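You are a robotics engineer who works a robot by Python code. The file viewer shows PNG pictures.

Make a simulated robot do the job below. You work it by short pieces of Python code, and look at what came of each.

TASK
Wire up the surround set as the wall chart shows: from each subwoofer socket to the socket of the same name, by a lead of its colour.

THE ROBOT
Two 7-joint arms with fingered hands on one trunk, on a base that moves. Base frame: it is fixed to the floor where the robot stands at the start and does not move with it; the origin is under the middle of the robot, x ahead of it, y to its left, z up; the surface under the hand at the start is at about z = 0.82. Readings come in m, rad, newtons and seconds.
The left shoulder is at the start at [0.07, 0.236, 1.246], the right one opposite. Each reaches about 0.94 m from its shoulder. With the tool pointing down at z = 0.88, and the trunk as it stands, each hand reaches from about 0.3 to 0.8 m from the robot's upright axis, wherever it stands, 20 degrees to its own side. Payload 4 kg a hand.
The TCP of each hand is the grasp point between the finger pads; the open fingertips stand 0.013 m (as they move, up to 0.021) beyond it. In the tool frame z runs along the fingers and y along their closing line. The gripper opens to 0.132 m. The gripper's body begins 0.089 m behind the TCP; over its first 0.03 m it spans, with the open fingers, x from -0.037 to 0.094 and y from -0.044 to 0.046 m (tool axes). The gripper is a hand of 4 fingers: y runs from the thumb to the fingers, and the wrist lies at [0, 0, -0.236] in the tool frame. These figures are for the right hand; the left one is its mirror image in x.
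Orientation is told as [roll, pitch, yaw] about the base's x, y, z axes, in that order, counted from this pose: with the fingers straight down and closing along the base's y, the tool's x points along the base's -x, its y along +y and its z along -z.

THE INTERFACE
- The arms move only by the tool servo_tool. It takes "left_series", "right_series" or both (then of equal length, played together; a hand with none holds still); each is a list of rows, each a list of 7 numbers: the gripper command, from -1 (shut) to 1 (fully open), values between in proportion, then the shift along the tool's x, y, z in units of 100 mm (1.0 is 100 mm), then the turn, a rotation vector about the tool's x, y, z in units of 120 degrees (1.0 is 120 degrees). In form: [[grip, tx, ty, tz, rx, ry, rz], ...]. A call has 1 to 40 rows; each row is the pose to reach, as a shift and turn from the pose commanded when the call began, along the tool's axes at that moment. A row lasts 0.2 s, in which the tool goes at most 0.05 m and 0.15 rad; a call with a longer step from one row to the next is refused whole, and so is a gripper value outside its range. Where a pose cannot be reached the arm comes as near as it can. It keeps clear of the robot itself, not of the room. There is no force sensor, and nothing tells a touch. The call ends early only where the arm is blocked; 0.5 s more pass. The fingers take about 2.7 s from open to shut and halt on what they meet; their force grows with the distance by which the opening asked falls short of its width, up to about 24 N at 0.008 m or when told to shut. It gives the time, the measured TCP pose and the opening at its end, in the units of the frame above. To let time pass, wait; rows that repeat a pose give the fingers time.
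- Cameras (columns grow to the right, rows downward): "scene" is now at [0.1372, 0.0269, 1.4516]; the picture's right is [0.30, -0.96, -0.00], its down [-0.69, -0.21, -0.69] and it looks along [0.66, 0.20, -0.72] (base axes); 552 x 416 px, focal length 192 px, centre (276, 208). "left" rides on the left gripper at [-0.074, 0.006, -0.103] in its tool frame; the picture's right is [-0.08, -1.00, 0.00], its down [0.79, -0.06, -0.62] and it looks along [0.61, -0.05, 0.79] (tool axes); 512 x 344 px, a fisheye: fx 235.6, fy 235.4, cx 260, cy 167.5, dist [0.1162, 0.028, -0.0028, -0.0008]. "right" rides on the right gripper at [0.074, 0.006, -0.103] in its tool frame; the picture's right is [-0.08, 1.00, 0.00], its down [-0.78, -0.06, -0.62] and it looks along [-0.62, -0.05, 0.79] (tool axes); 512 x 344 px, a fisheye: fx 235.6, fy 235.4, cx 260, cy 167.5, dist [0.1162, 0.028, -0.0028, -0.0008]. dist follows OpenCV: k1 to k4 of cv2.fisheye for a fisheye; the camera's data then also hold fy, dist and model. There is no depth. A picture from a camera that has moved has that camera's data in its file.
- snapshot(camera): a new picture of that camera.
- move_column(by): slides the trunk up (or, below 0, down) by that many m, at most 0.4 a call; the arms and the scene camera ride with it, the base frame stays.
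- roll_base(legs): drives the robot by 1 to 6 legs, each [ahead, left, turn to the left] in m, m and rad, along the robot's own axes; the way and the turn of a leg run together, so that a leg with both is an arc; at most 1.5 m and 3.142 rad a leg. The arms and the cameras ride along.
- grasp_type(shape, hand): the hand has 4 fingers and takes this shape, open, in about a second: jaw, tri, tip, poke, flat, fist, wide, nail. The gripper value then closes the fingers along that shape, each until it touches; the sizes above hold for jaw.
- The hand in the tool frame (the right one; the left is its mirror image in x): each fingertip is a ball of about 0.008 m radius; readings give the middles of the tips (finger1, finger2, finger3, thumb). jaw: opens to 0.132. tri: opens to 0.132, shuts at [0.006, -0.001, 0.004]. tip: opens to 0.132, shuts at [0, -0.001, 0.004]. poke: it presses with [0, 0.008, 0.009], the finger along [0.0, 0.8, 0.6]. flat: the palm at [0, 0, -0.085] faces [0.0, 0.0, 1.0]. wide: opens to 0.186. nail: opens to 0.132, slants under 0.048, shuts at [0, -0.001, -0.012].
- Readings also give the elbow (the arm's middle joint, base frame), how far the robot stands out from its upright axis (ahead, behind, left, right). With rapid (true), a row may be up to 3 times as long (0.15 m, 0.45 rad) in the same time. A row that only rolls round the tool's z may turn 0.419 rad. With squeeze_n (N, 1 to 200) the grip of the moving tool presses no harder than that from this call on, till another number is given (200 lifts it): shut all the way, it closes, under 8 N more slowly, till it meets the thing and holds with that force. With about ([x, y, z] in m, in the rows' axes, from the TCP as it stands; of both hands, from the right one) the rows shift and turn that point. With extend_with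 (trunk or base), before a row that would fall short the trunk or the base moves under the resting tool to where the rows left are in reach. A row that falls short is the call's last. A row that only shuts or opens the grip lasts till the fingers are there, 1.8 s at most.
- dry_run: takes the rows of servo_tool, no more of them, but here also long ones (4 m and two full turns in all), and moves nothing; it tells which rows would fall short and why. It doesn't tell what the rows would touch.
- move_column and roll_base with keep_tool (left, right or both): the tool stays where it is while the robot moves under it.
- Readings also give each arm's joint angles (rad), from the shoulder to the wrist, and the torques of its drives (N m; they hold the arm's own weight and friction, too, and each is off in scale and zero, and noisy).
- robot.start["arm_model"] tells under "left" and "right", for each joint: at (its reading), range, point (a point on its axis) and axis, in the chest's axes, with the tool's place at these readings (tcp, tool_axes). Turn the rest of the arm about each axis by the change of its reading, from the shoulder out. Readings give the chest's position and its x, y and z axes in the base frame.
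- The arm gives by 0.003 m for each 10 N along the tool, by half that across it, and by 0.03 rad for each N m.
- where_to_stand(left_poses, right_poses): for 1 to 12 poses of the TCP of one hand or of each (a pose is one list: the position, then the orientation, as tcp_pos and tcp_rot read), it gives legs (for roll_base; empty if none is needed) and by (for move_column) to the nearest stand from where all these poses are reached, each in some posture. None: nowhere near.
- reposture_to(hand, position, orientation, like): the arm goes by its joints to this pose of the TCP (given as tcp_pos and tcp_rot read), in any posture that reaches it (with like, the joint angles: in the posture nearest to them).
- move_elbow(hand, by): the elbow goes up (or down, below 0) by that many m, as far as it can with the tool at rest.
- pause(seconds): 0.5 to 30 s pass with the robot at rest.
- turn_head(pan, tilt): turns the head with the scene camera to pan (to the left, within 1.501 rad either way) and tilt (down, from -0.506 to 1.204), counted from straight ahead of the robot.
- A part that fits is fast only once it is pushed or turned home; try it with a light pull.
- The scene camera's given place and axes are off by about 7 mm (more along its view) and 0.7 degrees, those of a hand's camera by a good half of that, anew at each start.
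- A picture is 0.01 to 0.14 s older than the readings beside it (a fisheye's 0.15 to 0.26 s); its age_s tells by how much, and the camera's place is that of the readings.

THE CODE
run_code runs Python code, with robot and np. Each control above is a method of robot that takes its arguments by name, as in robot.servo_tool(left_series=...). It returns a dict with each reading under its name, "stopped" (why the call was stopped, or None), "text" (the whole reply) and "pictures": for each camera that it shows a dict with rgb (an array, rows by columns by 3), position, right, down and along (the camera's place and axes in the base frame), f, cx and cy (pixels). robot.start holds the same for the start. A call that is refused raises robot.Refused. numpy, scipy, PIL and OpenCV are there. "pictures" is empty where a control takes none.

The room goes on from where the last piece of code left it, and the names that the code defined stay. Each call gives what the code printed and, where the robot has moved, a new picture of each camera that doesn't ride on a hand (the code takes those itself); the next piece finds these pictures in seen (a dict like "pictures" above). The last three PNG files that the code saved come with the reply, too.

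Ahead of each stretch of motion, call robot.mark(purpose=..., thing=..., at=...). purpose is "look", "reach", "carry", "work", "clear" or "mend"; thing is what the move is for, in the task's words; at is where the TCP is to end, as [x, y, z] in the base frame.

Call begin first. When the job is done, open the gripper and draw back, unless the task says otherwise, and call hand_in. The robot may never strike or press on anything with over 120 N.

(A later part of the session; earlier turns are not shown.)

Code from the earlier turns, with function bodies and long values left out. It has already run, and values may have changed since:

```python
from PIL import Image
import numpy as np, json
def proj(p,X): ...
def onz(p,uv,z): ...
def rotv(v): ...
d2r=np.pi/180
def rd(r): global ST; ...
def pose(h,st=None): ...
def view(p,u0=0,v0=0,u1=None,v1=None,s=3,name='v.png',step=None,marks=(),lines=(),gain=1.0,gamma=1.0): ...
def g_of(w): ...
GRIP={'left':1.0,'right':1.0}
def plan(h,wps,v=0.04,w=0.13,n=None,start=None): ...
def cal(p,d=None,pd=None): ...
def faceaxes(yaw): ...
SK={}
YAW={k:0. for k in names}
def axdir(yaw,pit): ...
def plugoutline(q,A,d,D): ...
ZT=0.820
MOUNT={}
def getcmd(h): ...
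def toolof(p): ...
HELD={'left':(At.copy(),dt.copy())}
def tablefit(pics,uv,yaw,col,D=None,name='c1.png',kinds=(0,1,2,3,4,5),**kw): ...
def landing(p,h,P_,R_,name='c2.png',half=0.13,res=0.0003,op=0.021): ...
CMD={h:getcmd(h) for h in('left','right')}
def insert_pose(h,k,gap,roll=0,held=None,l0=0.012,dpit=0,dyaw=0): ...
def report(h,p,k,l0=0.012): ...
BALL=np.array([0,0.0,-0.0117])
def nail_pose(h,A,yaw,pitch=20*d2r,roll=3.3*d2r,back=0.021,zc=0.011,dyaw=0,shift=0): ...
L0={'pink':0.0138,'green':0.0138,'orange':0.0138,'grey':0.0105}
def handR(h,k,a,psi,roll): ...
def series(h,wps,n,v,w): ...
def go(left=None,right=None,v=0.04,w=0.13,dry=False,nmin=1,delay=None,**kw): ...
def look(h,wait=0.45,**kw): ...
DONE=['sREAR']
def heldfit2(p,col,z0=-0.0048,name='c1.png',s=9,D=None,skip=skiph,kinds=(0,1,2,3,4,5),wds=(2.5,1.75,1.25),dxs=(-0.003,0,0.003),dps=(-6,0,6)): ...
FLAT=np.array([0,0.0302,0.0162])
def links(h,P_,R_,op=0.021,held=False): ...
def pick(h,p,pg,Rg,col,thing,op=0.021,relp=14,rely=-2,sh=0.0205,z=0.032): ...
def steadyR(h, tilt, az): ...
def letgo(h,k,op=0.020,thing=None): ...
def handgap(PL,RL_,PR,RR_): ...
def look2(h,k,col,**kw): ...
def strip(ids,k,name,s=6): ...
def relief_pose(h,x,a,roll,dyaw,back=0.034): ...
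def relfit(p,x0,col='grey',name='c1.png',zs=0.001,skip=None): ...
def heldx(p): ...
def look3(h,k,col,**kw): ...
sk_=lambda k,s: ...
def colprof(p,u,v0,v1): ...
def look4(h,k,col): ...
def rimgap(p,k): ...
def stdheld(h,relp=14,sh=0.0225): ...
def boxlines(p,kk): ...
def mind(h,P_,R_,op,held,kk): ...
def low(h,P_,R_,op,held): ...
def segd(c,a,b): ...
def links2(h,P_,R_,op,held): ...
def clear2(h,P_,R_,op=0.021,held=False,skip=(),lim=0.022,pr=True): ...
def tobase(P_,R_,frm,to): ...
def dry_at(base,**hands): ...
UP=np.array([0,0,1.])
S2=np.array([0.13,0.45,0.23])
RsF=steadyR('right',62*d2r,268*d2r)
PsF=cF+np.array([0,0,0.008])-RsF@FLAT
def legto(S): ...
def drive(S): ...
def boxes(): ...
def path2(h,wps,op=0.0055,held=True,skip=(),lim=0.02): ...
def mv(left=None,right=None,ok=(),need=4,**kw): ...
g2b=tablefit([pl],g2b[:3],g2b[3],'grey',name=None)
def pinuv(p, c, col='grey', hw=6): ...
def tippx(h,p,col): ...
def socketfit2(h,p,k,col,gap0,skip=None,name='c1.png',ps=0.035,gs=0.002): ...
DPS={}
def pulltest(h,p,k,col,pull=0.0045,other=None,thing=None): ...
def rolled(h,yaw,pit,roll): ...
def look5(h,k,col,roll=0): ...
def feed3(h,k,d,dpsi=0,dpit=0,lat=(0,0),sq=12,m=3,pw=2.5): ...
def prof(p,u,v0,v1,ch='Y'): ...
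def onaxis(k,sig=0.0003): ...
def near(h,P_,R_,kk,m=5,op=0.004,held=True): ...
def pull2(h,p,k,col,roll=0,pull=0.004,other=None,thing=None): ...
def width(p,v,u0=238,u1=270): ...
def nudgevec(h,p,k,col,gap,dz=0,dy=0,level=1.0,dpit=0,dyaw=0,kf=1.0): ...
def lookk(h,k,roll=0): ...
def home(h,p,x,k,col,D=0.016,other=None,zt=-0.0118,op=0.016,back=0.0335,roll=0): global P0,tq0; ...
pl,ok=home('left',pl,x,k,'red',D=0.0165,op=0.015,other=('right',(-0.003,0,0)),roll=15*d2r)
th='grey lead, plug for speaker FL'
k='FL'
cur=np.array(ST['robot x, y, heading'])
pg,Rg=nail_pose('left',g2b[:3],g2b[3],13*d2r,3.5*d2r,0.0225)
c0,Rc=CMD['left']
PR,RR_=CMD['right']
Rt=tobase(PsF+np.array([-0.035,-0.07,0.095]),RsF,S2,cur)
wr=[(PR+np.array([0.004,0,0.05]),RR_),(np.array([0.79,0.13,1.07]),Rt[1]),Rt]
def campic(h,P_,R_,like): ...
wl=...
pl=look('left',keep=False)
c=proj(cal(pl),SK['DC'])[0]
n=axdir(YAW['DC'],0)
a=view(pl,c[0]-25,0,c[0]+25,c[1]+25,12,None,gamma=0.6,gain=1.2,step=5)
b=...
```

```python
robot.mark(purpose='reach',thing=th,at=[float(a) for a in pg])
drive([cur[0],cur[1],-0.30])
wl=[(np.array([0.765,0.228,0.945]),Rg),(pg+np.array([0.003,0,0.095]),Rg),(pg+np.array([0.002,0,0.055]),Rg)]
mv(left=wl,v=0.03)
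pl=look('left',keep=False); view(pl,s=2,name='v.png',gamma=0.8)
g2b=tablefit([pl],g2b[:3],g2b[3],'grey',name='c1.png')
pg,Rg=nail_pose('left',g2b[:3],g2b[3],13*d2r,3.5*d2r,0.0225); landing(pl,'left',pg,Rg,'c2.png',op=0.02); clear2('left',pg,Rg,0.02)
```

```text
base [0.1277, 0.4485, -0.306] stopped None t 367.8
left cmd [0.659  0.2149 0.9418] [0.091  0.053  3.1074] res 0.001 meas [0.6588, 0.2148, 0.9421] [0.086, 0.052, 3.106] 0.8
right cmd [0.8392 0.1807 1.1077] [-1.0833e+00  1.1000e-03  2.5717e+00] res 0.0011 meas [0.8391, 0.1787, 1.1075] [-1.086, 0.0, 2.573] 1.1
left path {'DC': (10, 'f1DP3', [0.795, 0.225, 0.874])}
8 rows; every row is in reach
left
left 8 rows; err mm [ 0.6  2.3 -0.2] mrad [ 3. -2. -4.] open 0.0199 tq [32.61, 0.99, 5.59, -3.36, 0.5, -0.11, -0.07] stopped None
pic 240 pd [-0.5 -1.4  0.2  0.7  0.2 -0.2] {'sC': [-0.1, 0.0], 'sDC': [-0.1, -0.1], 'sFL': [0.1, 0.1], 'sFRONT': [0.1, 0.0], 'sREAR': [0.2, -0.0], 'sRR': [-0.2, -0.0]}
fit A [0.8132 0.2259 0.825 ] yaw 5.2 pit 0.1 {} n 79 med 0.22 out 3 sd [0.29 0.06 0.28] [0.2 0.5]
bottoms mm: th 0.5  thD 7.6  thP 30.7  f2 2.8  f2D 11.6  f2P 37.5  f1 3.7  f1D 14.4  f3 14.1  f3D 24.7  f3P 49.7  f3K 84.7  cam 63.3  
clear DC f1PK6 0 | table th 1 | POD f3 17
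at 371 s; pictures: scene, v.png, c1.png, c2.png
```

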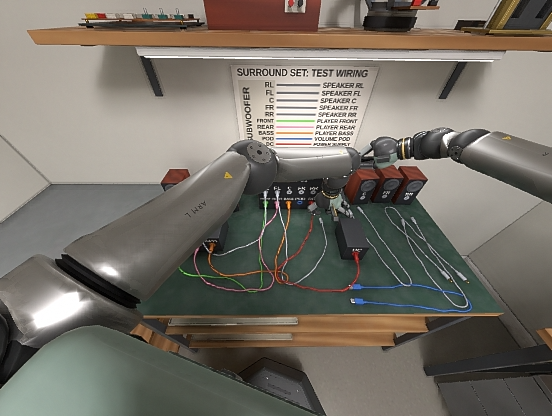

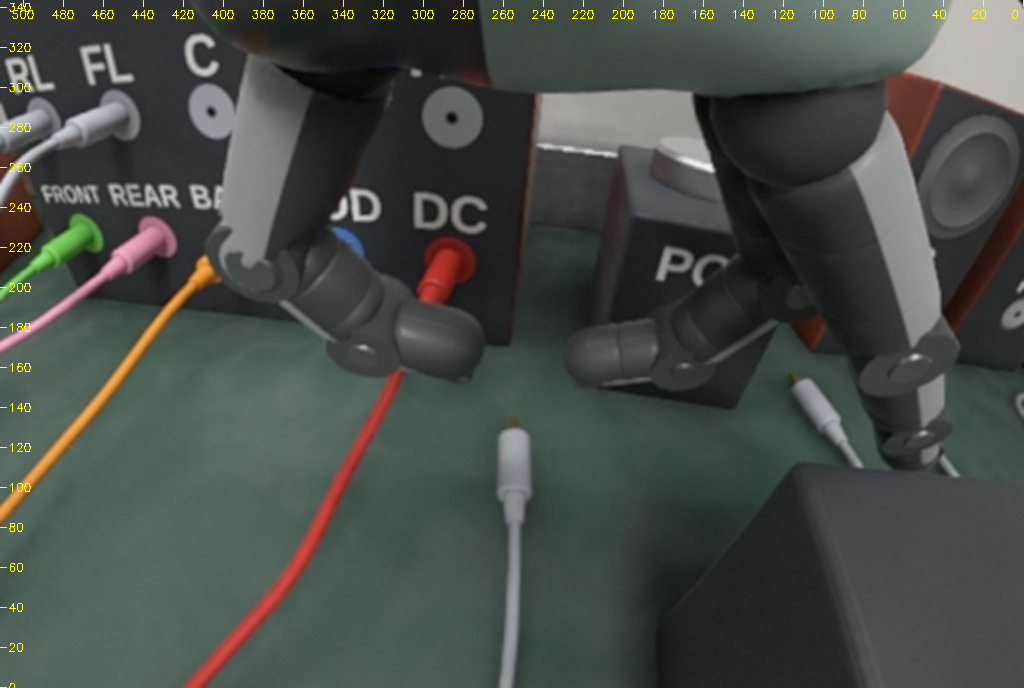

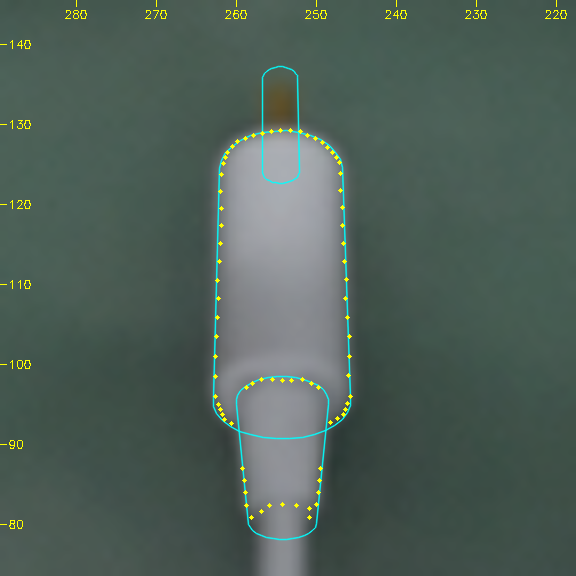

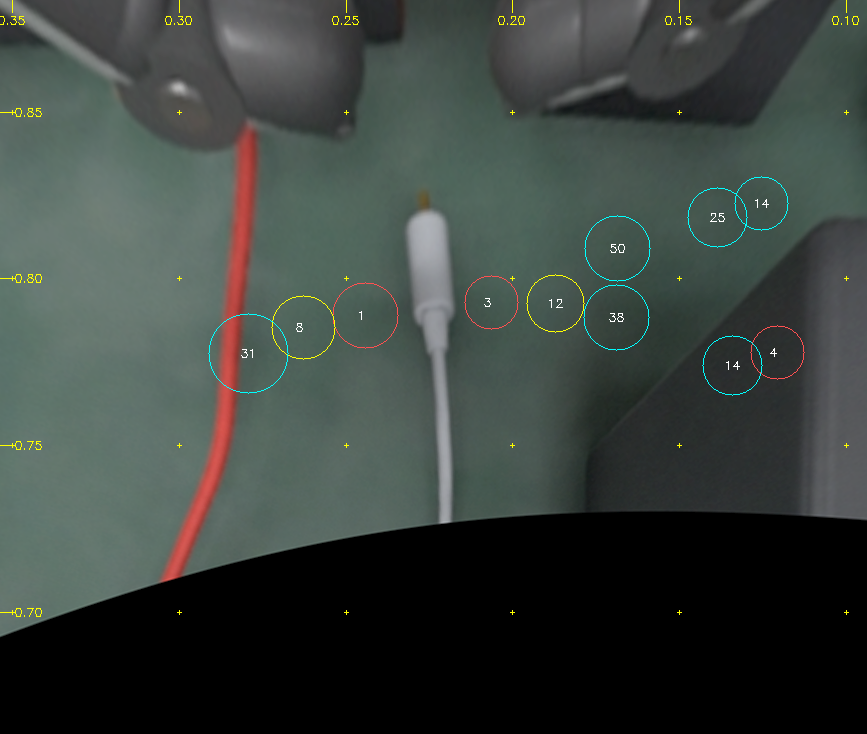

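```python
pg,Rg=nail_pose('left',g2b[:3],g2b[3],10.5*d2r,3.5*d2r,0.0228,zc=0.0105); o=clear2('left',pg,Rg,0.02); near('left',pg,Rg,'DC',4,0.02,False); near('left',pg+[-0.002,0,0.016],Rg,'DC',3,0.02,False)
assert min(a for a,b,c in o if b=='DC')>=3
pl,ok=pick('left',pl,pg,Rg,'grey',th,op=0.02,relp=9,rely=-1,sh=0.022,z=0.045); print(ok); view(pl,s=2,name='v.png',gamma=0.8)
```

```text
clear table th 0 | DC f1PK6 2 | POD f3 17
[(np.float64(1.8), 'f1PK6'), (np.float64(3.6), 'f1PK3'), (np.float64(6.9), 'body25,30,-105'), (np.float64(6.9), 'f1K')]
[(np.float64(1.6), 'f1PK3'), (np.float64(3.3), 'f1PK6'), (np.float64(5.6), 'f1P')]
Traceback (most recent call last):
  File "code239", line 2, in <module>
    assert min(a for a,b,c in o if b=='DC')>=3
           ^^^^^^^^^^^^^^^^^^^^^^^^^^^^^^^^^^^
AssertionError
at 371 s; pictures: none, as the robot has not moved
```

```python
q=cal(pl); print(onz(q,(113,112.5),0.9035).round(4),onz(q,(20,104.5),0.9035).round(4),onz(q,(183,30),ZT).round(4))
def boxes():
    B={}
    for kk,hx,hy,top in(('pREAR',0.0593,0.08,0.904),('sBASS',0.07,0.13,0.99),('RL',0.05,0.04,0.97),('FL',0.05,0.04,0.97),('C',0.05,0.04,0.97),('FR',0.05,0.04,0.97),('RR',0.05,0.04,0.97),('POD',0.035,0.035,0.914),('DC',0.0635,0.038,0.904)):
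        B[kk]=(SK[kk]+axdir(YAW[kk],0)*(hx+0.0005),YAW[kk],hx,hy,top)
    B['wall']=(np.array([1.535,0.3,0]),0,0.5,2,3)
    return B
view(pl,0,0,220,150,5,'c1.png',gamma=0.7,lines=boxlines(pl,'DC'),marks=[proj(q,c)[0] for nm,(c,r) in links('left',*toolof(pl),0.02).items() if nm.startswith('f1')])
for pit,dy in((10.5,0),(9,0),(9,2),(7.5,0),(10.5,3)):
    pg,Rg=nail_pose('left',g2b[:3],g2b[3],pit*d2r,3.5*d2r,0.0222,zc=0.0105,dyaw=dy*d2r); print(pit,dy,end=' '); near('left',pg,Rg,'DC',2,0.02,False)
```

```text
[0.7477 0.1768 0.9035] [0.747  0.1313 0.9035] [0.7487 0.1761 0.82  ]
10.5 0 [(np.float64(4.3), 'f1PK6'), (np.float64(5.2), 'f1PK3')]
9 0 [(np.float64(5.8), 'f1PK6'), (np.float64(6.5), 'f1PK3')]
9 2 [(np.float64(6.5), 'f1PK6'), (np.float64(8.3), 'f1PK3')]
7.5 0 [(np.float64(7.4), 'f1PK6'), (np.float64(7.8), 'f1PK3')]
10.5 3 [(np.float64(5.2), 'f1PK6'), (np.float64(7.5), 'body25,30,-105')]
at 371 s; pictures: c1.png
```

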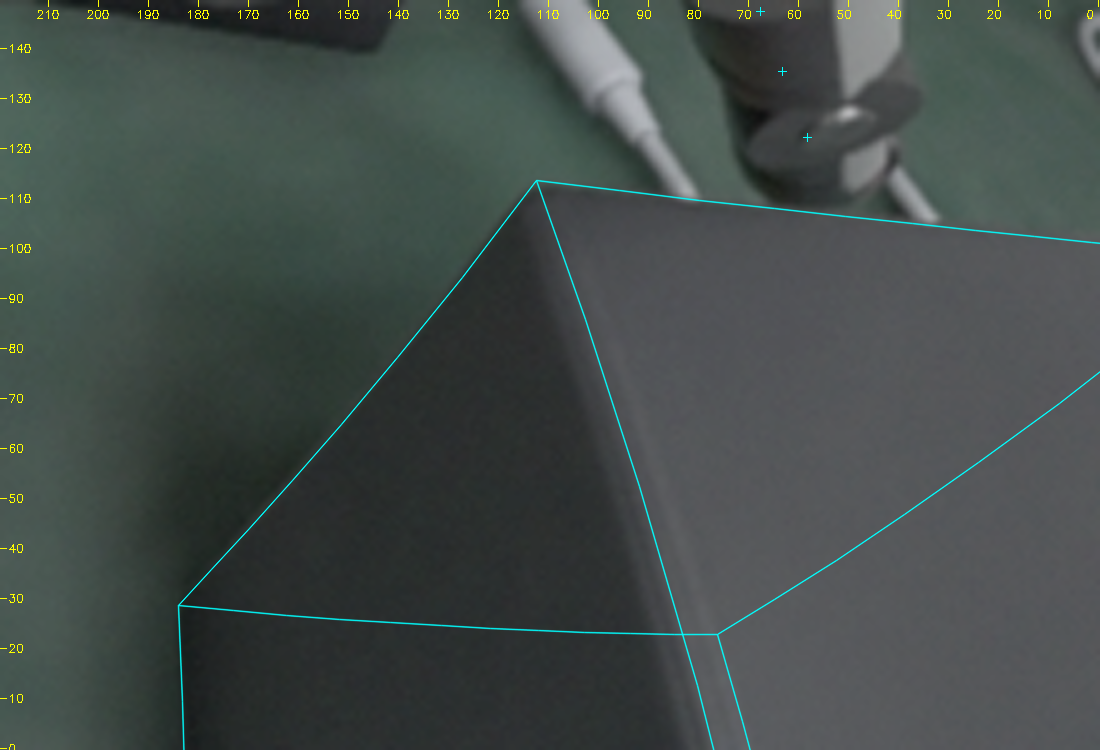

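```python
def _grab(h,p,pg,Rg,op=0.021,k=0.7,sq=5):
    off=toolof(p)[0]-CMD[h][0]; off[2]=0; t=pg-k*off
    wps=[(t+np.array([0,0,0.016]),Rg,g_of(op)),(t,Rg)]
    rows=series(h,wps,max(plan(h,wps,0.02,0.13,start=CMD[h]),4),0.02,0.13); rows+=[rows[-1]]+[[-1.0]+rows[-1][1:]]*3
    r=rd(robot.servo_tool(**{h+'_series':rows},squeeze_n=sq)); CMD[h]=(t,Rg); GRIP[h]=-1.0
    print(h,'grab: err',((pose(h)[0]-t)*1000).round(1),'open',r[h+'_opening'],'stopped',r['stopped'],r[h+'_fingertips'])
    return r
pg,Rg=nail_pose('left',g2b[:3],g2b[3],9.5*d2r,3.5*d2r,0.0225,zc=0.0105,dyaw=1*d2r); o=clear2('left',pg,Rg,0.02)
assert min(a for a,b,c in o if b=='DC')>=4
pl,ok=pick('left',pl,pg,Rg,'grey',th,op=0.02,relp=8,rely=-1,sh=0.022,z=0.04); print(ok); view(pl,s=2,name='v.png',gamma=0.8)
```

```text
clear table th 0 | DC f1PK6 5 | POD f3 15
left grab: err [ 1.1 -2.5  0.4] open 0.0059 stopped None [[-0.0235, 0.0933, -0.0055], [-0.0003, 0.0093, -0.011], [0.0234, 0.0871, -0.0027], [0.0, -0.0135, -0.0135]]
left 3 rows; err mm [ 0.5 -0.1  2. ] mrad [ 4. -3. -1.] open 0.0059 tq [32.96, 0.72, 3.54, -5.5, 0.34, -0.12, -0.09] stopped None
pic 241 pd [ 0.  -0.2  0.2 -0.7 -0.3  0.7] {'C': [0.0, 0.1], 'sC': [-0.1, 0.0], 'sDC': [-0.1, -0.1], 'sFL': [0.1, -0.1], 'sFRONT': [0.1, -0.0], 'sREAR': [0.0, -0.0]}
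held: score 37 of 50; in tool [21.6 -1.3 -2.3] rel pitch 6.5 yaw 0.3 axis at x=0 [ 0.  -1.4 -4.7]
True
at 375 s; pictures: scene, c2.png, v.png
```

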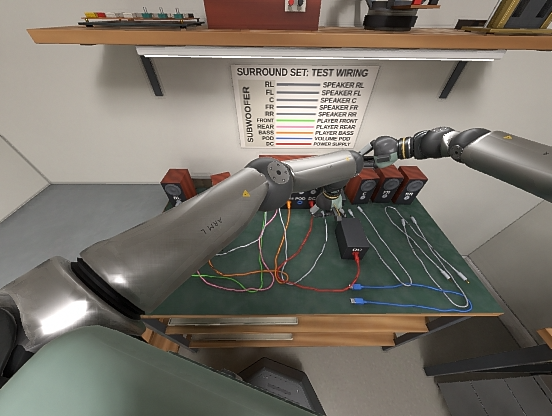

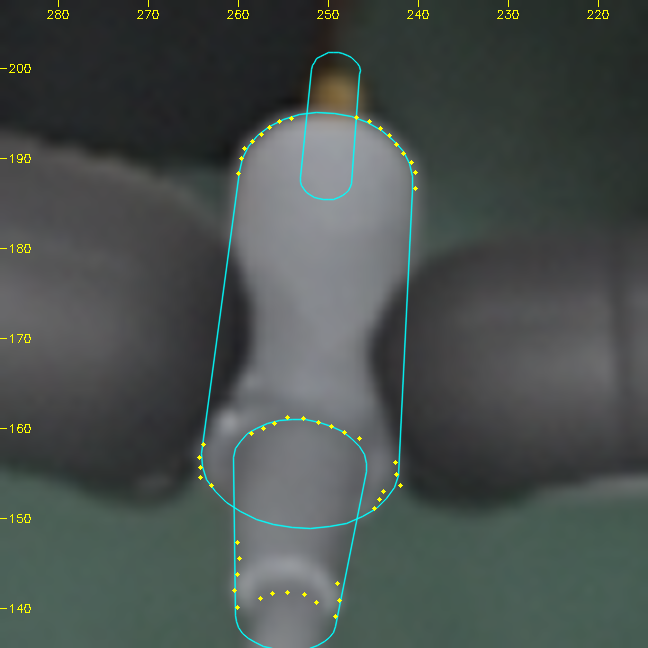

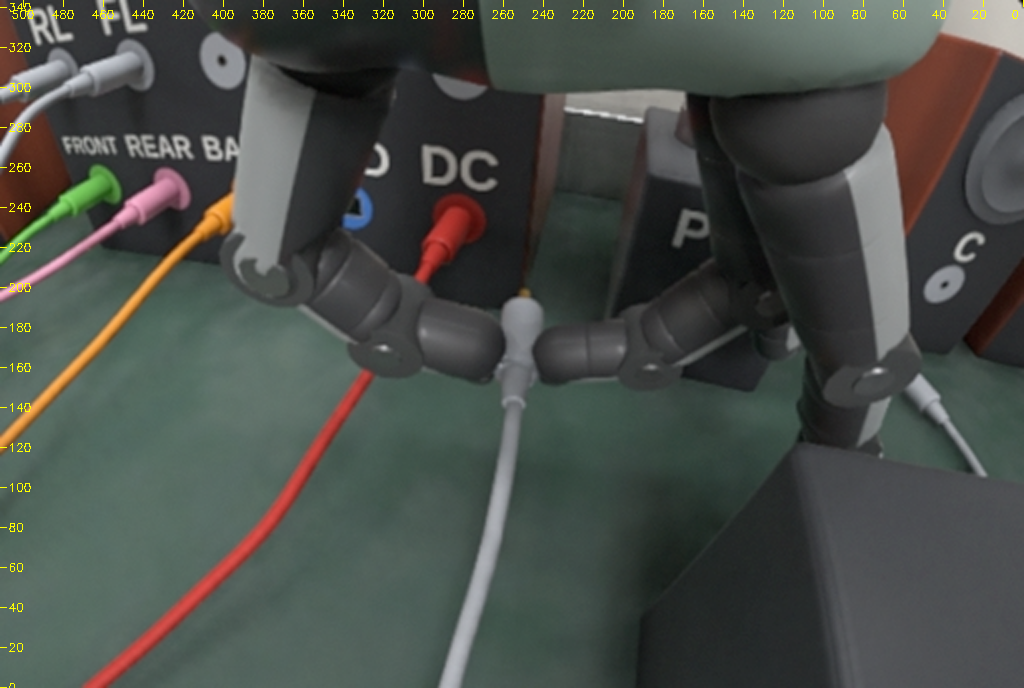

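```python
cur=np.array(ST['robot x, y, heading']); S2=np.array([0.129,0.449,0.23])
Lt=tobase(np.array([0.768,0.562,0.955]),rolled('left',24*d2r,7*d2r,-3*d2r),S2,cur); print(Lt[0])
tp=insert_pose('left',k,0.007,-9*d2r,l0=L0['grey'],dyaw=1*d2r,dpit=1*d2r)
robot.mark(purpose='carry',thing=th,at=[float(a) for a in tp[0]])
c0,Rc=CMD['left']
wl=[(c0+np.array([-0.002,0.004,0.06]),Rc),(c0+np.array([-0.02,0.004,0.09]),Lt[1]),Lt]
for f in np.linspace(0,1,7):
    b=cur+(S2-cur)*f; print(b.round(2),end=' L '); o=clear2('left',*tobase(*Lt,cur,b),0.005,True,lim=0.035); print('   R',end=' '); o2=clear2('right',*tobase(*CMD['right'],cur,b),lim=0.05)
    assert all(a[0]>12 for a in o+o2)
mv(left=wl,v=0.028,squeeze_n=12)
drive(S2)
pl=look('left',keep=False); heldfit2(pl,'grey'); view(pl,s=2,name='v.png',gamma=0.8,lines=boxlines(pl,'pREAR')+boxlines(pl,'FL'))
```

```text
[0.73479481 0.21941472 0.955     ]
[ 0.13  0.45 -0.31] L clear 
   R clear 
[ 0.13  0.45 -0.22] L clear 
   R clear 
[ 0.13  0.45 -0.13] L clear 
   R clear 
[ 0.13  0.45 -0.04] L clear 
   R clear 
[0.13 0.45 0.05] L clear 
   R clear 
[0.13 0.45 0.14] L clear plug sFL f3 24
   R clear 
[0.13 0.45 0.23] L clear plug sRL f3 30
   R clear 
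left path {'DC': (11, 'f1P', [0.793, 0.223, 0.86]), 'POD': (16, 'f3', [0.793, 0.223, 0.86])}
8 rows; every row is in reach
left
left 8 rows; err mm [0.7 0.2 1.6] mrad [ 3. -0.  1.] open 0.0052 tq [30.24, 2.96, 5.06, -5.47, 0.12, 0.07, -0.16] stopped None
base [0.1281, 0.4527, 0.234] stopped None t 379.2
left cmd [0.7692 0.56   0.9561] [-0.0561  0.123  -2.7365] res 0.0008 meas [0.7691, 0.5587, 0.9556] [-0.058, 0.123, -2.733] 1.1
right cmd [0.879  0.5805 1.1077] [-1.0849e+00 -5.0000e-04  3.1050e+00] res 0.001 meas [0.8809, 0.5784, 1.1068] [-1.084, 0.0, 3.105] 1.2
pic 242 pd [-0.1 -0.  -0.  -0.   0.1 -0.1] {'sBASS': [-0.0, -0.0]}
held: score 36 of 51; in tool [21.6 -1.3 -3. ] rel pitch 4.3 yaw -0.4 axis at x=0 [ 0.  -1.1 -4.6]
at 379 s; pictures: scene, c1.png, v.png
```

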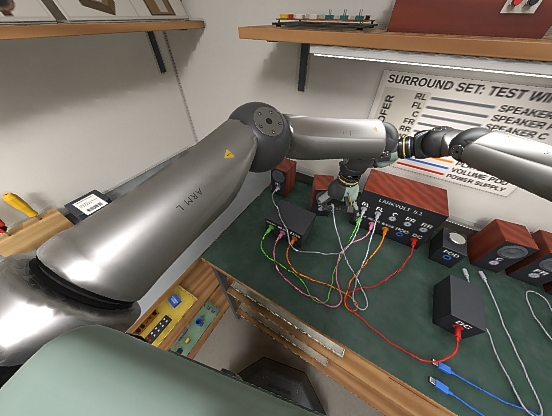

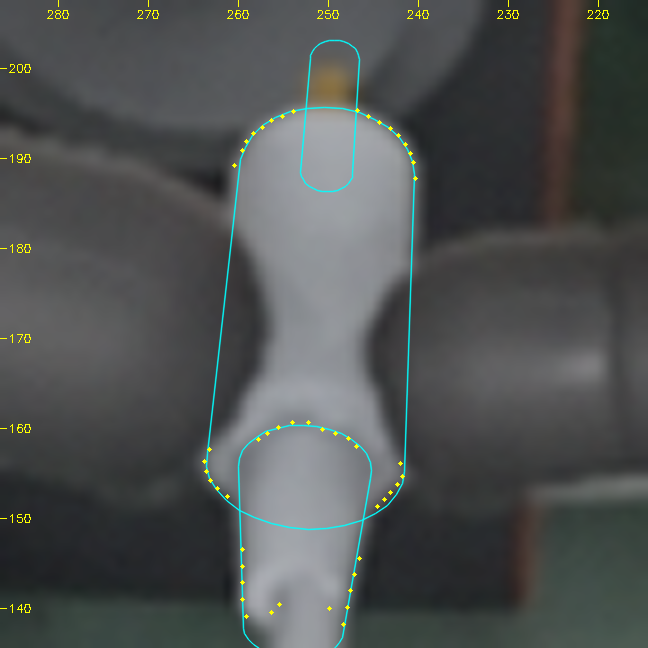

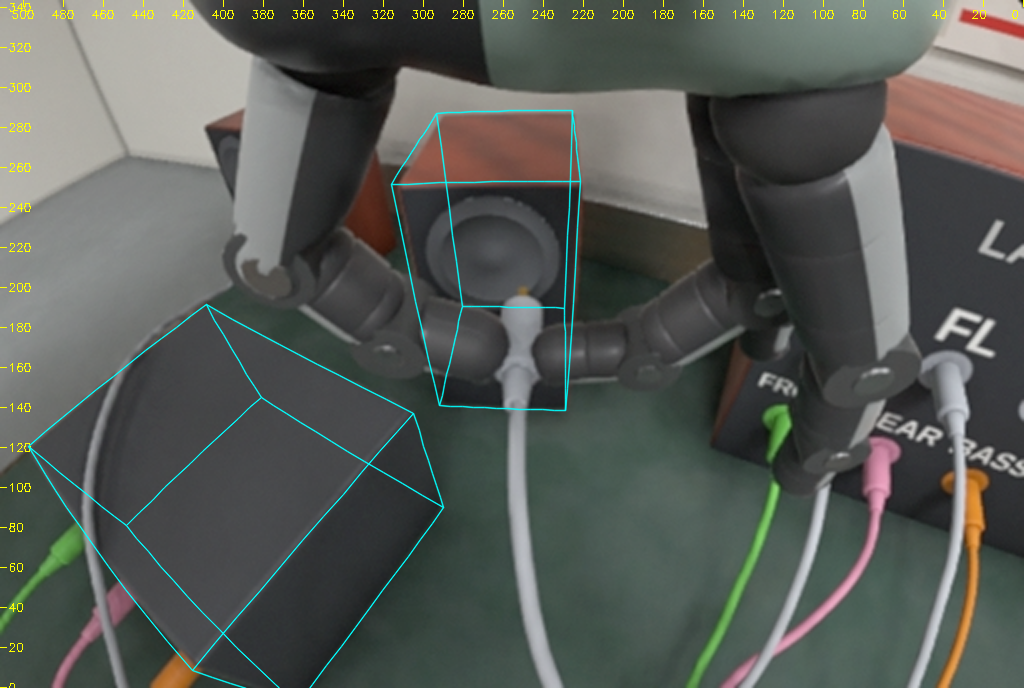

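```python
HK=HELD['left']; n,e1,e2=faceaxes(YAW[k])
tp=insert_pose('left',k,0.006,-8*d2r,l0=L0['grey'],dyaw=0.5*d2r,dpit=1.5*d2r); clear2('left',*tp,0.005,True)
wl=[(tp[0]-n*0.01-e1*0.016+UP*0.06,tp[1]),(tp[0]-n*0.002-e1*0.007+UP*0.018,tp[1]),tp]
wr=[(PsF+np.array([-0.005,-0.015,0.05]),RsF),(PsF+UP*0.010,RsF)]
print(handgap(tp[0]+n*0.012,tp[1],PsF,RsF))
mv(left=wl,right=wr,v=0.022)
tqR=ST['right_joint torques']
pl=look5('left',k,'grey',-8*d2r); heldfit2(pl,'grey'); report('left',pl,k,L0['grey']); view(pl,s=2,name='v.png',gamma=0.8,lines=boxlines(pl,'pREAR')+boxlines(pl,'FL'))
```

```text
clear FL body-25,-30,-105 8 | pREAR thP 9
(np.float64(0.008), 'w0.24', 'body-25,-30,-105')
left path {'plug sRL': (11, 'f1', [0.798, 0.573, 0.938]), 'sBASS': (7, 'f3', [0.806, 0.578, 0.929]), 'FL': (8, 'body-25,-30,-105', [0.813, 0.599, 0.863]), 'pREAR': (9, 'thP', [0.813, 0.6, 0.86])}
right path {}
8 rows; left hand would fall short: row 3, 4, 5, 6, 7, 8 (row 3: joint 2, 3 at its end (1 is at the shoulder); short by 0.01 m and 0.017 rad; another posture of the arm reaches the last pose; with extend_with the robot looks for a place from which the rows are in reach)
left
  least gap between hands -0.004
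Traceback (most recent call last):
  File "code243", line 6, in <module>
    mv(left=wl,right=wr,v=0.022)
    ~~^^^^^^^^^^^^^^^^^^^^^^^^^^
  File "code189", line 20, in mv
    return safego(left=left,right=right,**kw)
  File "code60", line 38, in safego
    if 'every row is in reach' not in r['text']: raise RuntimeError('not in reach')
                                                 ^^^^^^^^^^^^^^^^^^^^^^^^^^^^^^^^^^
RuntimeError: not in reach
at 379 s; pictures: scene
```

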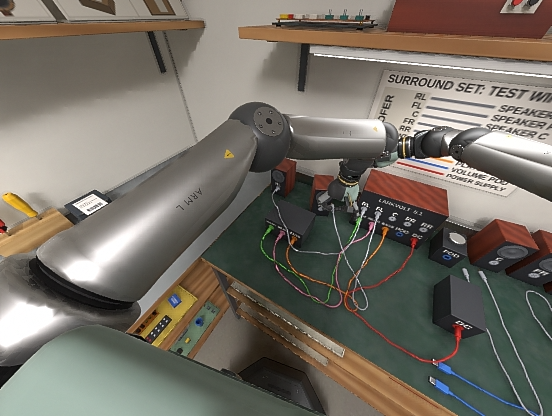

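```python
cur=np.array(ST['robot x, y, heading']); print(ST['left_joint angles'],ST['chest position'])
for roll in(-4,0,3):
    tp=insert_pose('left',k,0.006,roll*d2r,l0=L0['grey'],dyaw=0.5*d2r,dpit=1.5*d2r); print('roll',roll,end=' '); clear2('left',*tp,0.005,True)
    Re=rotv(-e1*4*d2r)@tp[1]; Rn=handR('left',k,10*d2r,-3*d2r,-9*d2r); Pn=SK[k]-n*0.0388-Rn@BALL
    for dep,az,tl in((0.075,268,62),(0.08,272,66)):
        cF=SK['FL']+n*dep; cF[2]=0.97; Rs=steadyR('right',tl*d2r,az*d2r); Ps=cF+np.array([0,0,0.008])-Rs@FLAT
        print('   ',dep,az,tl,handgap(tp[0]+n*0.006,tp[1],Ps,Rs)[0],handgap(Pn+n*0.008,Rn,Ps,Rs)[0],dry_at(cur,left=[(tp[0]+UP*0.04,tp[1]),tp,(tp[0]+n*0.006,tp[1]),(tp[0]+n*0.014,Re),(Pn,Rn),(Pn+n*0.017,Rn)],right=[(Ps+UP*0.03,Rs),(Ps+UP*0.01,Rs),(Ps-UP*0.02,Rs)])[:200])
clear2('left',Pn,Rn,0.015,False); clear2('left',Pn+n*0.008,Rn,0.002,True)
```

```text
[1.847, -0.241, -2.143, 0.859, -1.264, 0.476, 1.295] [0.1332, 0.451, 1.238]
roll -4 clear FL body-25,30,-105 7 | pREAR thP 7
    0.075 268 62 0.021 0.022 left hand would fall short: row 1, 2, 3, 4, 5, 6 (row 1: joint 2, 3 at its end (1 is at the shoulder); short by 0.01 m and 0.0 rad; another posture of the arm reaches the last pose; with extend_with t
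    0.08 272 66 0.031 0.034 left hand would fall short: row 1, 2, 3, 4, 5, 6 (row 1: joint 2, 3 at its end (1 is at the shoulder); short by 0.01 m and 0.0 rad; another posture of the arm reaches the last pose; with extend_with t
roll 0 clear pREAR thP 5 | FL body-25,30,-105 7
    0.075 268 62 0.024 0.022 left hand would fall short: row 5, 6 (row 5: joint 2, 3 at its end (1 is at the shoulder); short by 0.007 m and 0.105 rad; another posture of the arm reaches the last pose; with extend_with the robot 
    0.08 272 66 0.033 0.034 left hand would fall short: row 5, 6 (row 5: joint 2, 3 at its end (1 is at the shoulder); short by 0.008 m and 0.105 rad; another posture of the arm reaches the last pose; with extend_with the robot 
roll 3 clear pREAR thP 3 | FL body-25,30,-105 8
    0.075 268 62 0.027 0.022 left hand would fall short: row 5, 6 (row 5: joint 2, 3 at its end (1 is at the shoulder); short by 0.006 m and 0.105 rad; another posture of the arm reaches the last pose; with extend_with the robot 
    0.08 272 66 0.035 0.034 left hand would fall short: row 5, 6 (row 5: joint 2, 3 at its end (1 is at the shoulder); short by 0.006 m and 0.105 rad; another posture of the arm reaches the last pose; with extend_with the robot 
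clear pREAR thP 0 | FL body-25,30,-105 14 | sBASS f3 20
clear FL body-25,30,-105 6 | pREAR thP 10 | table f1 10
at 379 s; pictures: scene
```

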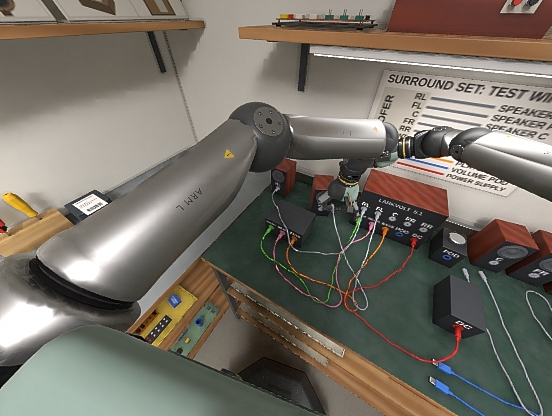

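```python
tp=insert_pose('left',k,0.006,-5*d2r,l0=L0['grey'],dyaw=0.5*d2r,dpit=1.5*d2r); Re=rotv(-e1*4*d2r)@tp[1]
cF=SK['FL']+n*0.078; cF[2]=0.97; Rs=steadyR('right',64*d2r,268*d2r); Ps=cF+np.array([0,0,0.008])-Rs@FLAT
for hd,dz in((0.234,-0.06),(0.234,0.05),(0.19,0),(0.16,0),(0.19,-0.06),(0.16,-0.06),(0.13,-0.06)):
    b=np.array([cur[0],cur[1],hd]); u=-UP*dz
    print(hd,dz,dry_at(b,left=[(a+u,c) for a,c in[(tp[0]+UP*0.04,tp[1]),tp,(tp[0]+n*0.006,tp[1]),(tp[0]+n*0.016,Re),(Pn,Rn),(Pn+n*0.019,Rn)]],right=[(a+u,c) for a,c in[(Ps+UP*0.03,Rs),(Ps+UP*0.01,Rs),(Ps-UP*0.02,Rs)]])[:120])
```

```text
0.234 -0.06 left hand would fall short: row 1, 2, 3, 4, 5, 6 (row 1: joint 2, 3 at its end (1 is at the shoulder); short by 0.011 m 
0.234 0.05 left hand would fall short: row 1, 2, 3, 4, 5, 6 (row 1: joint 2, 3 at its end (1 is at the shoulder); short by 0.031 m 
0.19 0 left hand would fall short: row 2, 3, 4, 5, 6 (row 2: joint 3 at its end (1 is at the shoulder); short by 0.03 m and 0.0
0.16 0 left hand would fall short: row 3, 6 (row 3: joint 3 at its end (1 is at the shoulder); short by 0.005 m and 0.0 rad; an
0.19 -0.06 left hand would fall short: row 3, 6 (row 3: joint 3 at its end (1 is at the shoulder); short by 0.006 m and 0.0 rad; an
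0.16 -0.06 left hand would fall short: row 6 (row 6: joint 3 at its end (1 is at the shoulder); short by 0.01 m and 0.0 rad; anothe
0.13 -0.06 right hand would fall short: row 1, 2, 3, 4, 5, 6 (row 1: the arm is stretched; short by 0.005 m and 0.0 rad; no clear p
at 379 s; pictures: scene
```

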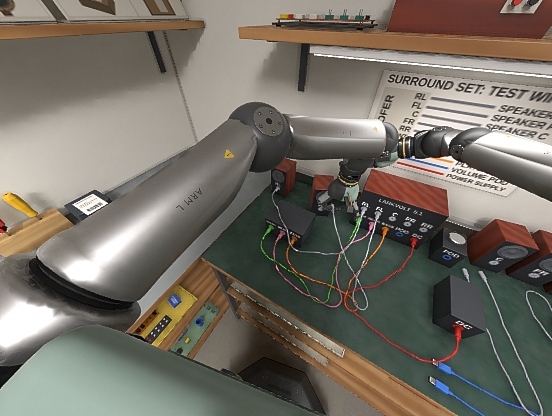

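```python
tp=insert_pose('left',k,0.006,0,l0=L0['grey'],dyaw=0.5*d2r,dpit=1.5*d2r); Re=rotv(-e1*4*d2r)@tp[1]
for a_,psi,roll,op in((6,-6,0,0.013),(6,-8,-2,0.013),(8,-8,-3,0.013),(5,-5,-3,0.013)):
    Rn=handR('left',k,a_*d2r,psi*d2r,roll*d2r); Pn=SK[k]-n*0.0388-Rn@BALL; print(a_,psi,roll,end=' '); clear2('left',Pn,Rn,op,False)
    Rh=handR('left',k,11*d2r,-2*d2r,0); Ph=SK[k]-n*0.032-Rh@BALL; print('     home',end=' '); clear2('left',Ph,Rh,0.002,True)
    print('    ',dry_at(cur,left=[(tp[0]+UP*0.04,tp[1]),tp,(tp[0]+n*0.006,tp[1]),(tp[0]+n*0.014,Re),(Pn,Rn),(Ph+n*0.011,Rh)],right=[(Ps+UP*0.03,Rs),(Ps+UP*0.01,Rs),(Ps-UP*0.02,Rs)])[:130])
tp5=insert_pose('left',k,0.006,-4*d2r,l0=L0['grey'],dyaw=0.5*d2r,dpit=1.5*d2r); Rn=handR('left',k,8*d2r,-4*d2r,-8*d2r); Pn=SK[k]-n*0.0388-Rn@BALL
for b,dz in(((0.14,0.40,0.234),0),((0.14,0.40,0.234),-0.08),((0.14,0.42,0.19),-0.08),((0.14,0.45,0.16),-0.08),((0.14,0.50,0.12),-0.08),((0.14,0.42,0.19),0)):
    u=-UP*dz; print(b,dz,dry_at(np.array(b),left=[(a+u,c) for a,c in[(tp5[0]+UP*0.04,tp5[1]),tp5,(tp5[0]+n*0.016,tp5[1]),(Pn,Rn),(Pn+n*0.019,Rn)]],right=[(a+u,c) for a,c in[(Ps+UP*0.03,Rs),(Ps+UP*0.01,Rs),(Ps-UP*0.02,Rs)]])[:120])
```

```text
6 -6 0 clear pREAR thP -3 | FL body-25,30,-105 5
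     home clear pREAR thP 6 | FL body-25,30,-105 9
     every row is in reach left
6 -8 -2 clear pREAR thP -4 | FL body-25,30,-105 4 | sBASS f1 21
     home clear pREAR thP 6 | FL body-25,30,-105 9
     left hand would fall short: row 5 (row 5: joint 3 at its end (1 is at the shoulder); short by 0.007 m and 0.07 rad; another postur
8 -8 -3 clear pREAR thP -4 | FL body-25,30,-105 7 | sBASS f1 21
     home clear pREAR thP 6 | FL body-25,30,-105 9
     left hand would fall short: row 5 (row 5: joint 2, 3 at its end (1 is at the shoulder); short by 0.004 m and 0.052 rad; another po
5 -5 -3 clear pREAR thP -1 | FL body-25,30,-105 4 | sBASS f3 22
     home clear pREAR thP 6 | FL body-25,30,-105 9
     left hand would fall short: row 5 (row 5: joint 2, 3 at its end (1 is at the shoulder); short by 0.011 m and 0.087 rad; another po
(0.14, 0.4, 0.234) 0 left hand would fall short: row 3, 5 (row 3: joint 3 at its end (1 is at the shoulder); short by 0.009 m and 0.0 rad; an
(0.14, 0.4, 0.234) -0.08 left hand would fall short: row 5 (row 5: joint 3 at its end (1 is at the shoulder); short by 0.011 m and 0.0 rad; anoth
(0.14, 0.42, 0.19) -0.08 every row is in reach left
(0.14, 0.45, 0.16) -0.08 every row is in reach left
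(0.14, 0.5, 0.12) -0.08 every row is in reach left
(0.14, 0.42, 0.19) 0 left hand would fall short: row 5 (row 5: joint 3 at its end (1 is at the shoulder); short by 0.01 m and 0.0 rad; anothe
at 379 s; pictures: scene
```

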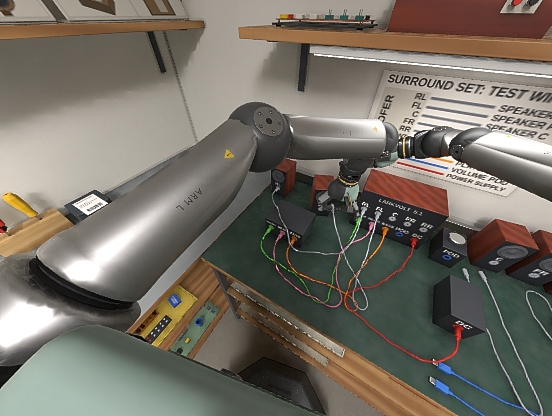

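```python
tp=insert_pose('left',k,0.006,0,l0=L0['grey'],dyaw=-0.5*d2r,dpit=1.5*d2r); Re=rotv(-UP*2*d2r)@rotv(-e1*4*d2r)@tp[1]; clear2('left',*tp,0.005,True)
for a_,psi,roll,op in((8,5,0,0.014),(8,7,-2,0.014),(9,7,-4,0.014),(7,6,0,0.014)):
    Rn=handR('left',k,a_*d2r,psi*d2r,roll*d2r); Pn=SK[k]-n*0.0388-Rn@BALL; print(a_,psi,roll,end=' '); clear2('left',Pn,Rn,op,False)
    Ph=Pn+n*0.0075; print('     home',end=' '); clear2('left',Ph,Rn,0.002,True); print('    ',handgap(Ph,Rn,Ps,Rs))
    print('    ',dry_at(cur,left=[(tp[0]+UP*0.04,tp[1]),tp,(tp[0]+n*0.006,tp[1]),(tp[0]+n*0.014,Re),(Pn,Rn),(Ph+n*0.011,Rn)],right=[(Ps+UP*0.03,Rs),(Ps+UP*0.01,Rs),(Ps-UP*0.02,Rs)])[:130])
```

```text
clear pREAR thP 5 | FL body-25,-30,-105 7
8 5 0 clear pREAR thP 4 | FL body-25,-30,-105 9 | sBASS f3 12
     home clear FL body-25,-30,-105 1 | pREAR thP 13
     (np.float64(0.033), 'body-25,30,-140', 'f3P')
     left hand would fall short: row 3 (row 3: joint 3 at its end (1 is at the shoulder); short by 0.003 m and 0.0 rad; another posture
8 7 -2 clear pREAR thP 6 | FL body-25,-30,-105 8 | sBASS f3 12
     home clear FL body-25,-30,-105 0 | pREAR thP 15
     (np.float64(0.032), 'w0.14', 'f3P')
     left hand would fall short: row 3, 6 (row 3: joint 3 at its end (1 is at the shoulder); short by 0.003 m and 0.0 rad; another post
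9 7 -4 clear pREAR thP 6 | FL body-25,-30,-105 10 | sBASS f3 12
     home clear FL body-25,-30,-105 2 | pREAR thP 15
     (np.float64(0.032), 'w0.14', 'f3P')
     left hand would fall short: row 3, 6 (row 3: joint 3 at its end (1 is at the shoulder); short by 0.003 m and 0.0 rad; another post
7 6 0 clear pREAR thP 6 | FL body-25,-30,-105 7 | sBASS f3 12
     home clear FL body-25,-30,-105 -1 | pREAR thP 14
     (np.float64(0.031), 'body-25,30,-140', 'f3P')
     left hand would fall short: row 3, 6 (row 3: joint 3 at its end (1 is at the shoulder); short by 0.003 m and 0.0 rad; another post
at 379 s; pictures: scene
```

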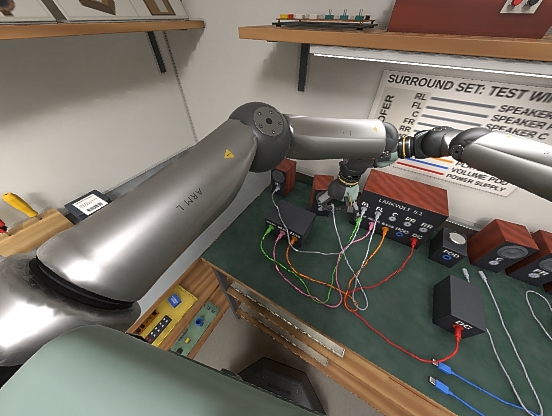

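```python
Rn=handR('left',k,10*d2r,5*d2r,-1*d2r); Pn=SK[k]-n*0.0388-Rn@BALL; clear2('left',Pn,Rn,0.014,False); clear2('left',Pn+n*0.0075,Rn,0.002,True)
for b,dz in((cur,-0.08),(cur,-0.13),((cur[0],cur[1],0.19),-0.08),((0.137,cur[1],0.18),-0.08)):
    u=-UP*dz
    for m in(0,0.012):
        print(np.round(b,3),dz,m,dry_at(np.array(b),left=[(a+u+n*m,c) for a,c in[(tp[0]+UP*0.04,tp[1]),tp,(tp[0]+n*0.006,tp[1]),(tp[0]+n*0.014,Re),(Pn,Rn),(Pn+n*0.019,Rn)]],right=[(a+u+n*m,c) for a,c in[(Ps+UP*0.03,Rs),(Ps+UP*0.01,Rs),(Ps-UP*0.02,Rs)]])[:120])
```

```text
clear pREAR thP 3 | FL body-25,-30,-105 12 | sBASS f3 12
clear FL body-25,-30,-105 5 | pREAR thP 12
[0.128 0.453 0.234] -0.08 0 every row is in reach left
[0.128 0.453 0.234] -0.08 0.012 left hand would fall short: row 3 (row 3: joint 3 at its end (1 is at the shoulder); short by 0.006 m and 0.0 rad; anoth
[0.128 0.453 0.234] -0.13 0 every row is in reach left
[0.128 0.453 0.234] -0.13 0.012 left hand would fall short: row 1, 3 (row 1: joint 3 at its end (1 is at the shoulder); short by 0.009 m and 0.0 rad; an
[0.128 0.453 0.19 ] -0.08 0 every row is in reach left
[0.128 0.453 0.19 ] -0.08 0.012 right hand would fall short: row 2, 3, 4, 5, 6 (row 2: the arm is stretched; short by 0.011 m and 0.0 rad; no clear post
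[0.137 0.453 0.18 ] -0.08 0 every row is in reach left
[0.137 0.453 0.18 ] -0.08 0.012 every row is in reach left
at 379 s; pictures: scene
```

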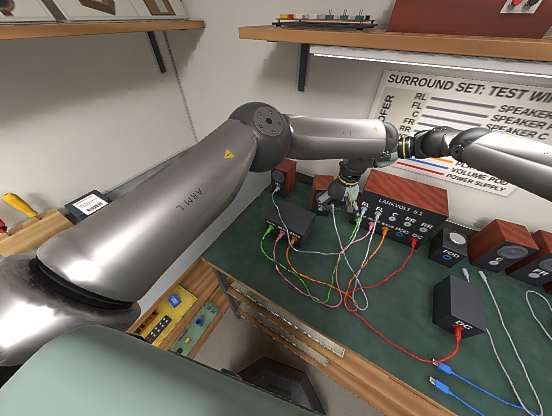

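```python
tp=insert_pose('left',k,0.005,1*d2r,l0=L0['grey'],dyaw=-0.5*d2r,dpit=1.5*d2r); RsF,PsF=Rs,Ps
A1=(tp[0]-n*0.004-e1*0.009+UP*0.092,tp[1]); B1=(Ps+np.array([-0.003,-0.006,0.098]),Rs)
for dz in(0,0.025,0.05,0.078): o=clear2('left',A1[0]-UP*dz,A1[1],0.005,True); assert all(a[0]>=5 for a in o)
clear2('right',B1[0]-UP*0.078,B1[1])
robot.mark(purpose='carry',thing=th,at=[float(a) for a in tp[0]])
mv(left=[A1],right=[B1],v=0.02)
r=rd(robot.move_column(by=-0.075)); print(r['chest position'],r['stopped'])
for h in('left','right'): CMD[h]=getcmd(h)
mv(left=[tp],right=[(Ps+UP*0.010,Rs)],v=0.012,nmin=2,need=3)
tqR=ST['right_joint torques']
pl=look5('left',k,'grey',0); heldfit2(pl,'grey'); report('left',pl,k,L0['grey']); view(pl,s=2,name='v.png',gamma=0.8,lines=boxlines(pl,'pREAR')+boxlines(pl,'FL'))
```

```text
clear sBASS f3 17
clear sBASS f3 17
clear sBASS f3 17 | FL f3PK3 19
clear FL body-25,-30,-105 12 | pREAR thP 12 | sBASS f3 17
clear 
left path {'sBASS': (14, 'f3', [0.799, 0.581, 0.953])}
right path {}
6 rows; every row is in reach
left
  least gap between hands 0.022
left 6 rows; err mm [-1.1 -0.1 -1.7] mrad [ 3. -2.  4.] open 0.0052 tq [32.93, 2.51, 2.97, -6.76, 0.37, 0.02, -0.13] stopped None
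right 6 rows; err mm [ 0.9  0.4 -0.8] mrad [-11.  -2.   2.] open 0.0001 tq [26.26, -1.16, 8.53, -1.69, 1.18, 0.31, 0.21] stopped None
[0.1324, 0.4523, 1.1664] None
left cmd [0.8135 0.5913 0.8762] [ 0.0159  0.1021 -2.7426] res 0.0008 meas [0.8127, 0.5915, 0.8766] [0.015, 0.105, -2.738] 1.1
right cmd [0.9154 0.6404 1.0354] [-1.1168e+00  2.3000e-03  3.1057e+00] res 0.0009 meas [0.915, 0.6406, 1.0353] [-1.119, -0.001, 3.107] 1.2
left path {'FL': (6, 'body-25,-30,-105', [0.814, 0.6, 0.86]), 'pREAR': (5, 'thP', [0.814, 0.601, 0.859]), 'sBASS': (17, 'f3', [0.813, 0.591, 0.876])}
right path {}
4 rows; every row is in reach
left
  least gap between hands 0.023
left 4 rows; err mm [-0.7  0.2 -0.5] mrad [ 3. -2.  4.] open 0.0051 tq [31.78, 1.05, 3.34, -6.34, 0.13, 0.01, -0.12] stopped None
right 4 rows; err mm [-0.7  0.6 -0.1] mrad [0. 1. 0.] open 0.0001 tq [26.38, -1.11, 8.14, -1.5, 1.13, 0.25, 0.23] stopped None
pic 243 ring [246.7 207.4] n 60 others ['sFRONT', 'RL'] pd [-1.4 -0.3 -0.5 -1.3  0.7 -0.6] dist 156.0 by size 157.0
tip - socket mm: depth -7.2 left 1.5 up -1.3 | axis yaw -0.3 pitch 1.7
held: score 31 of 52; in tool [21.4 -1.5 -2.9] rel pitch 4.1 yaw -0.8 axis at x=0 [ 0.  -1.2 -4.5]
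tip - socket mm: depth -7.3 left 1.8 up -1.4 | axis yaw 0.1 pitch 1.9
at 384 s; pictures: scene, c2.png, c1.png, v.png
```

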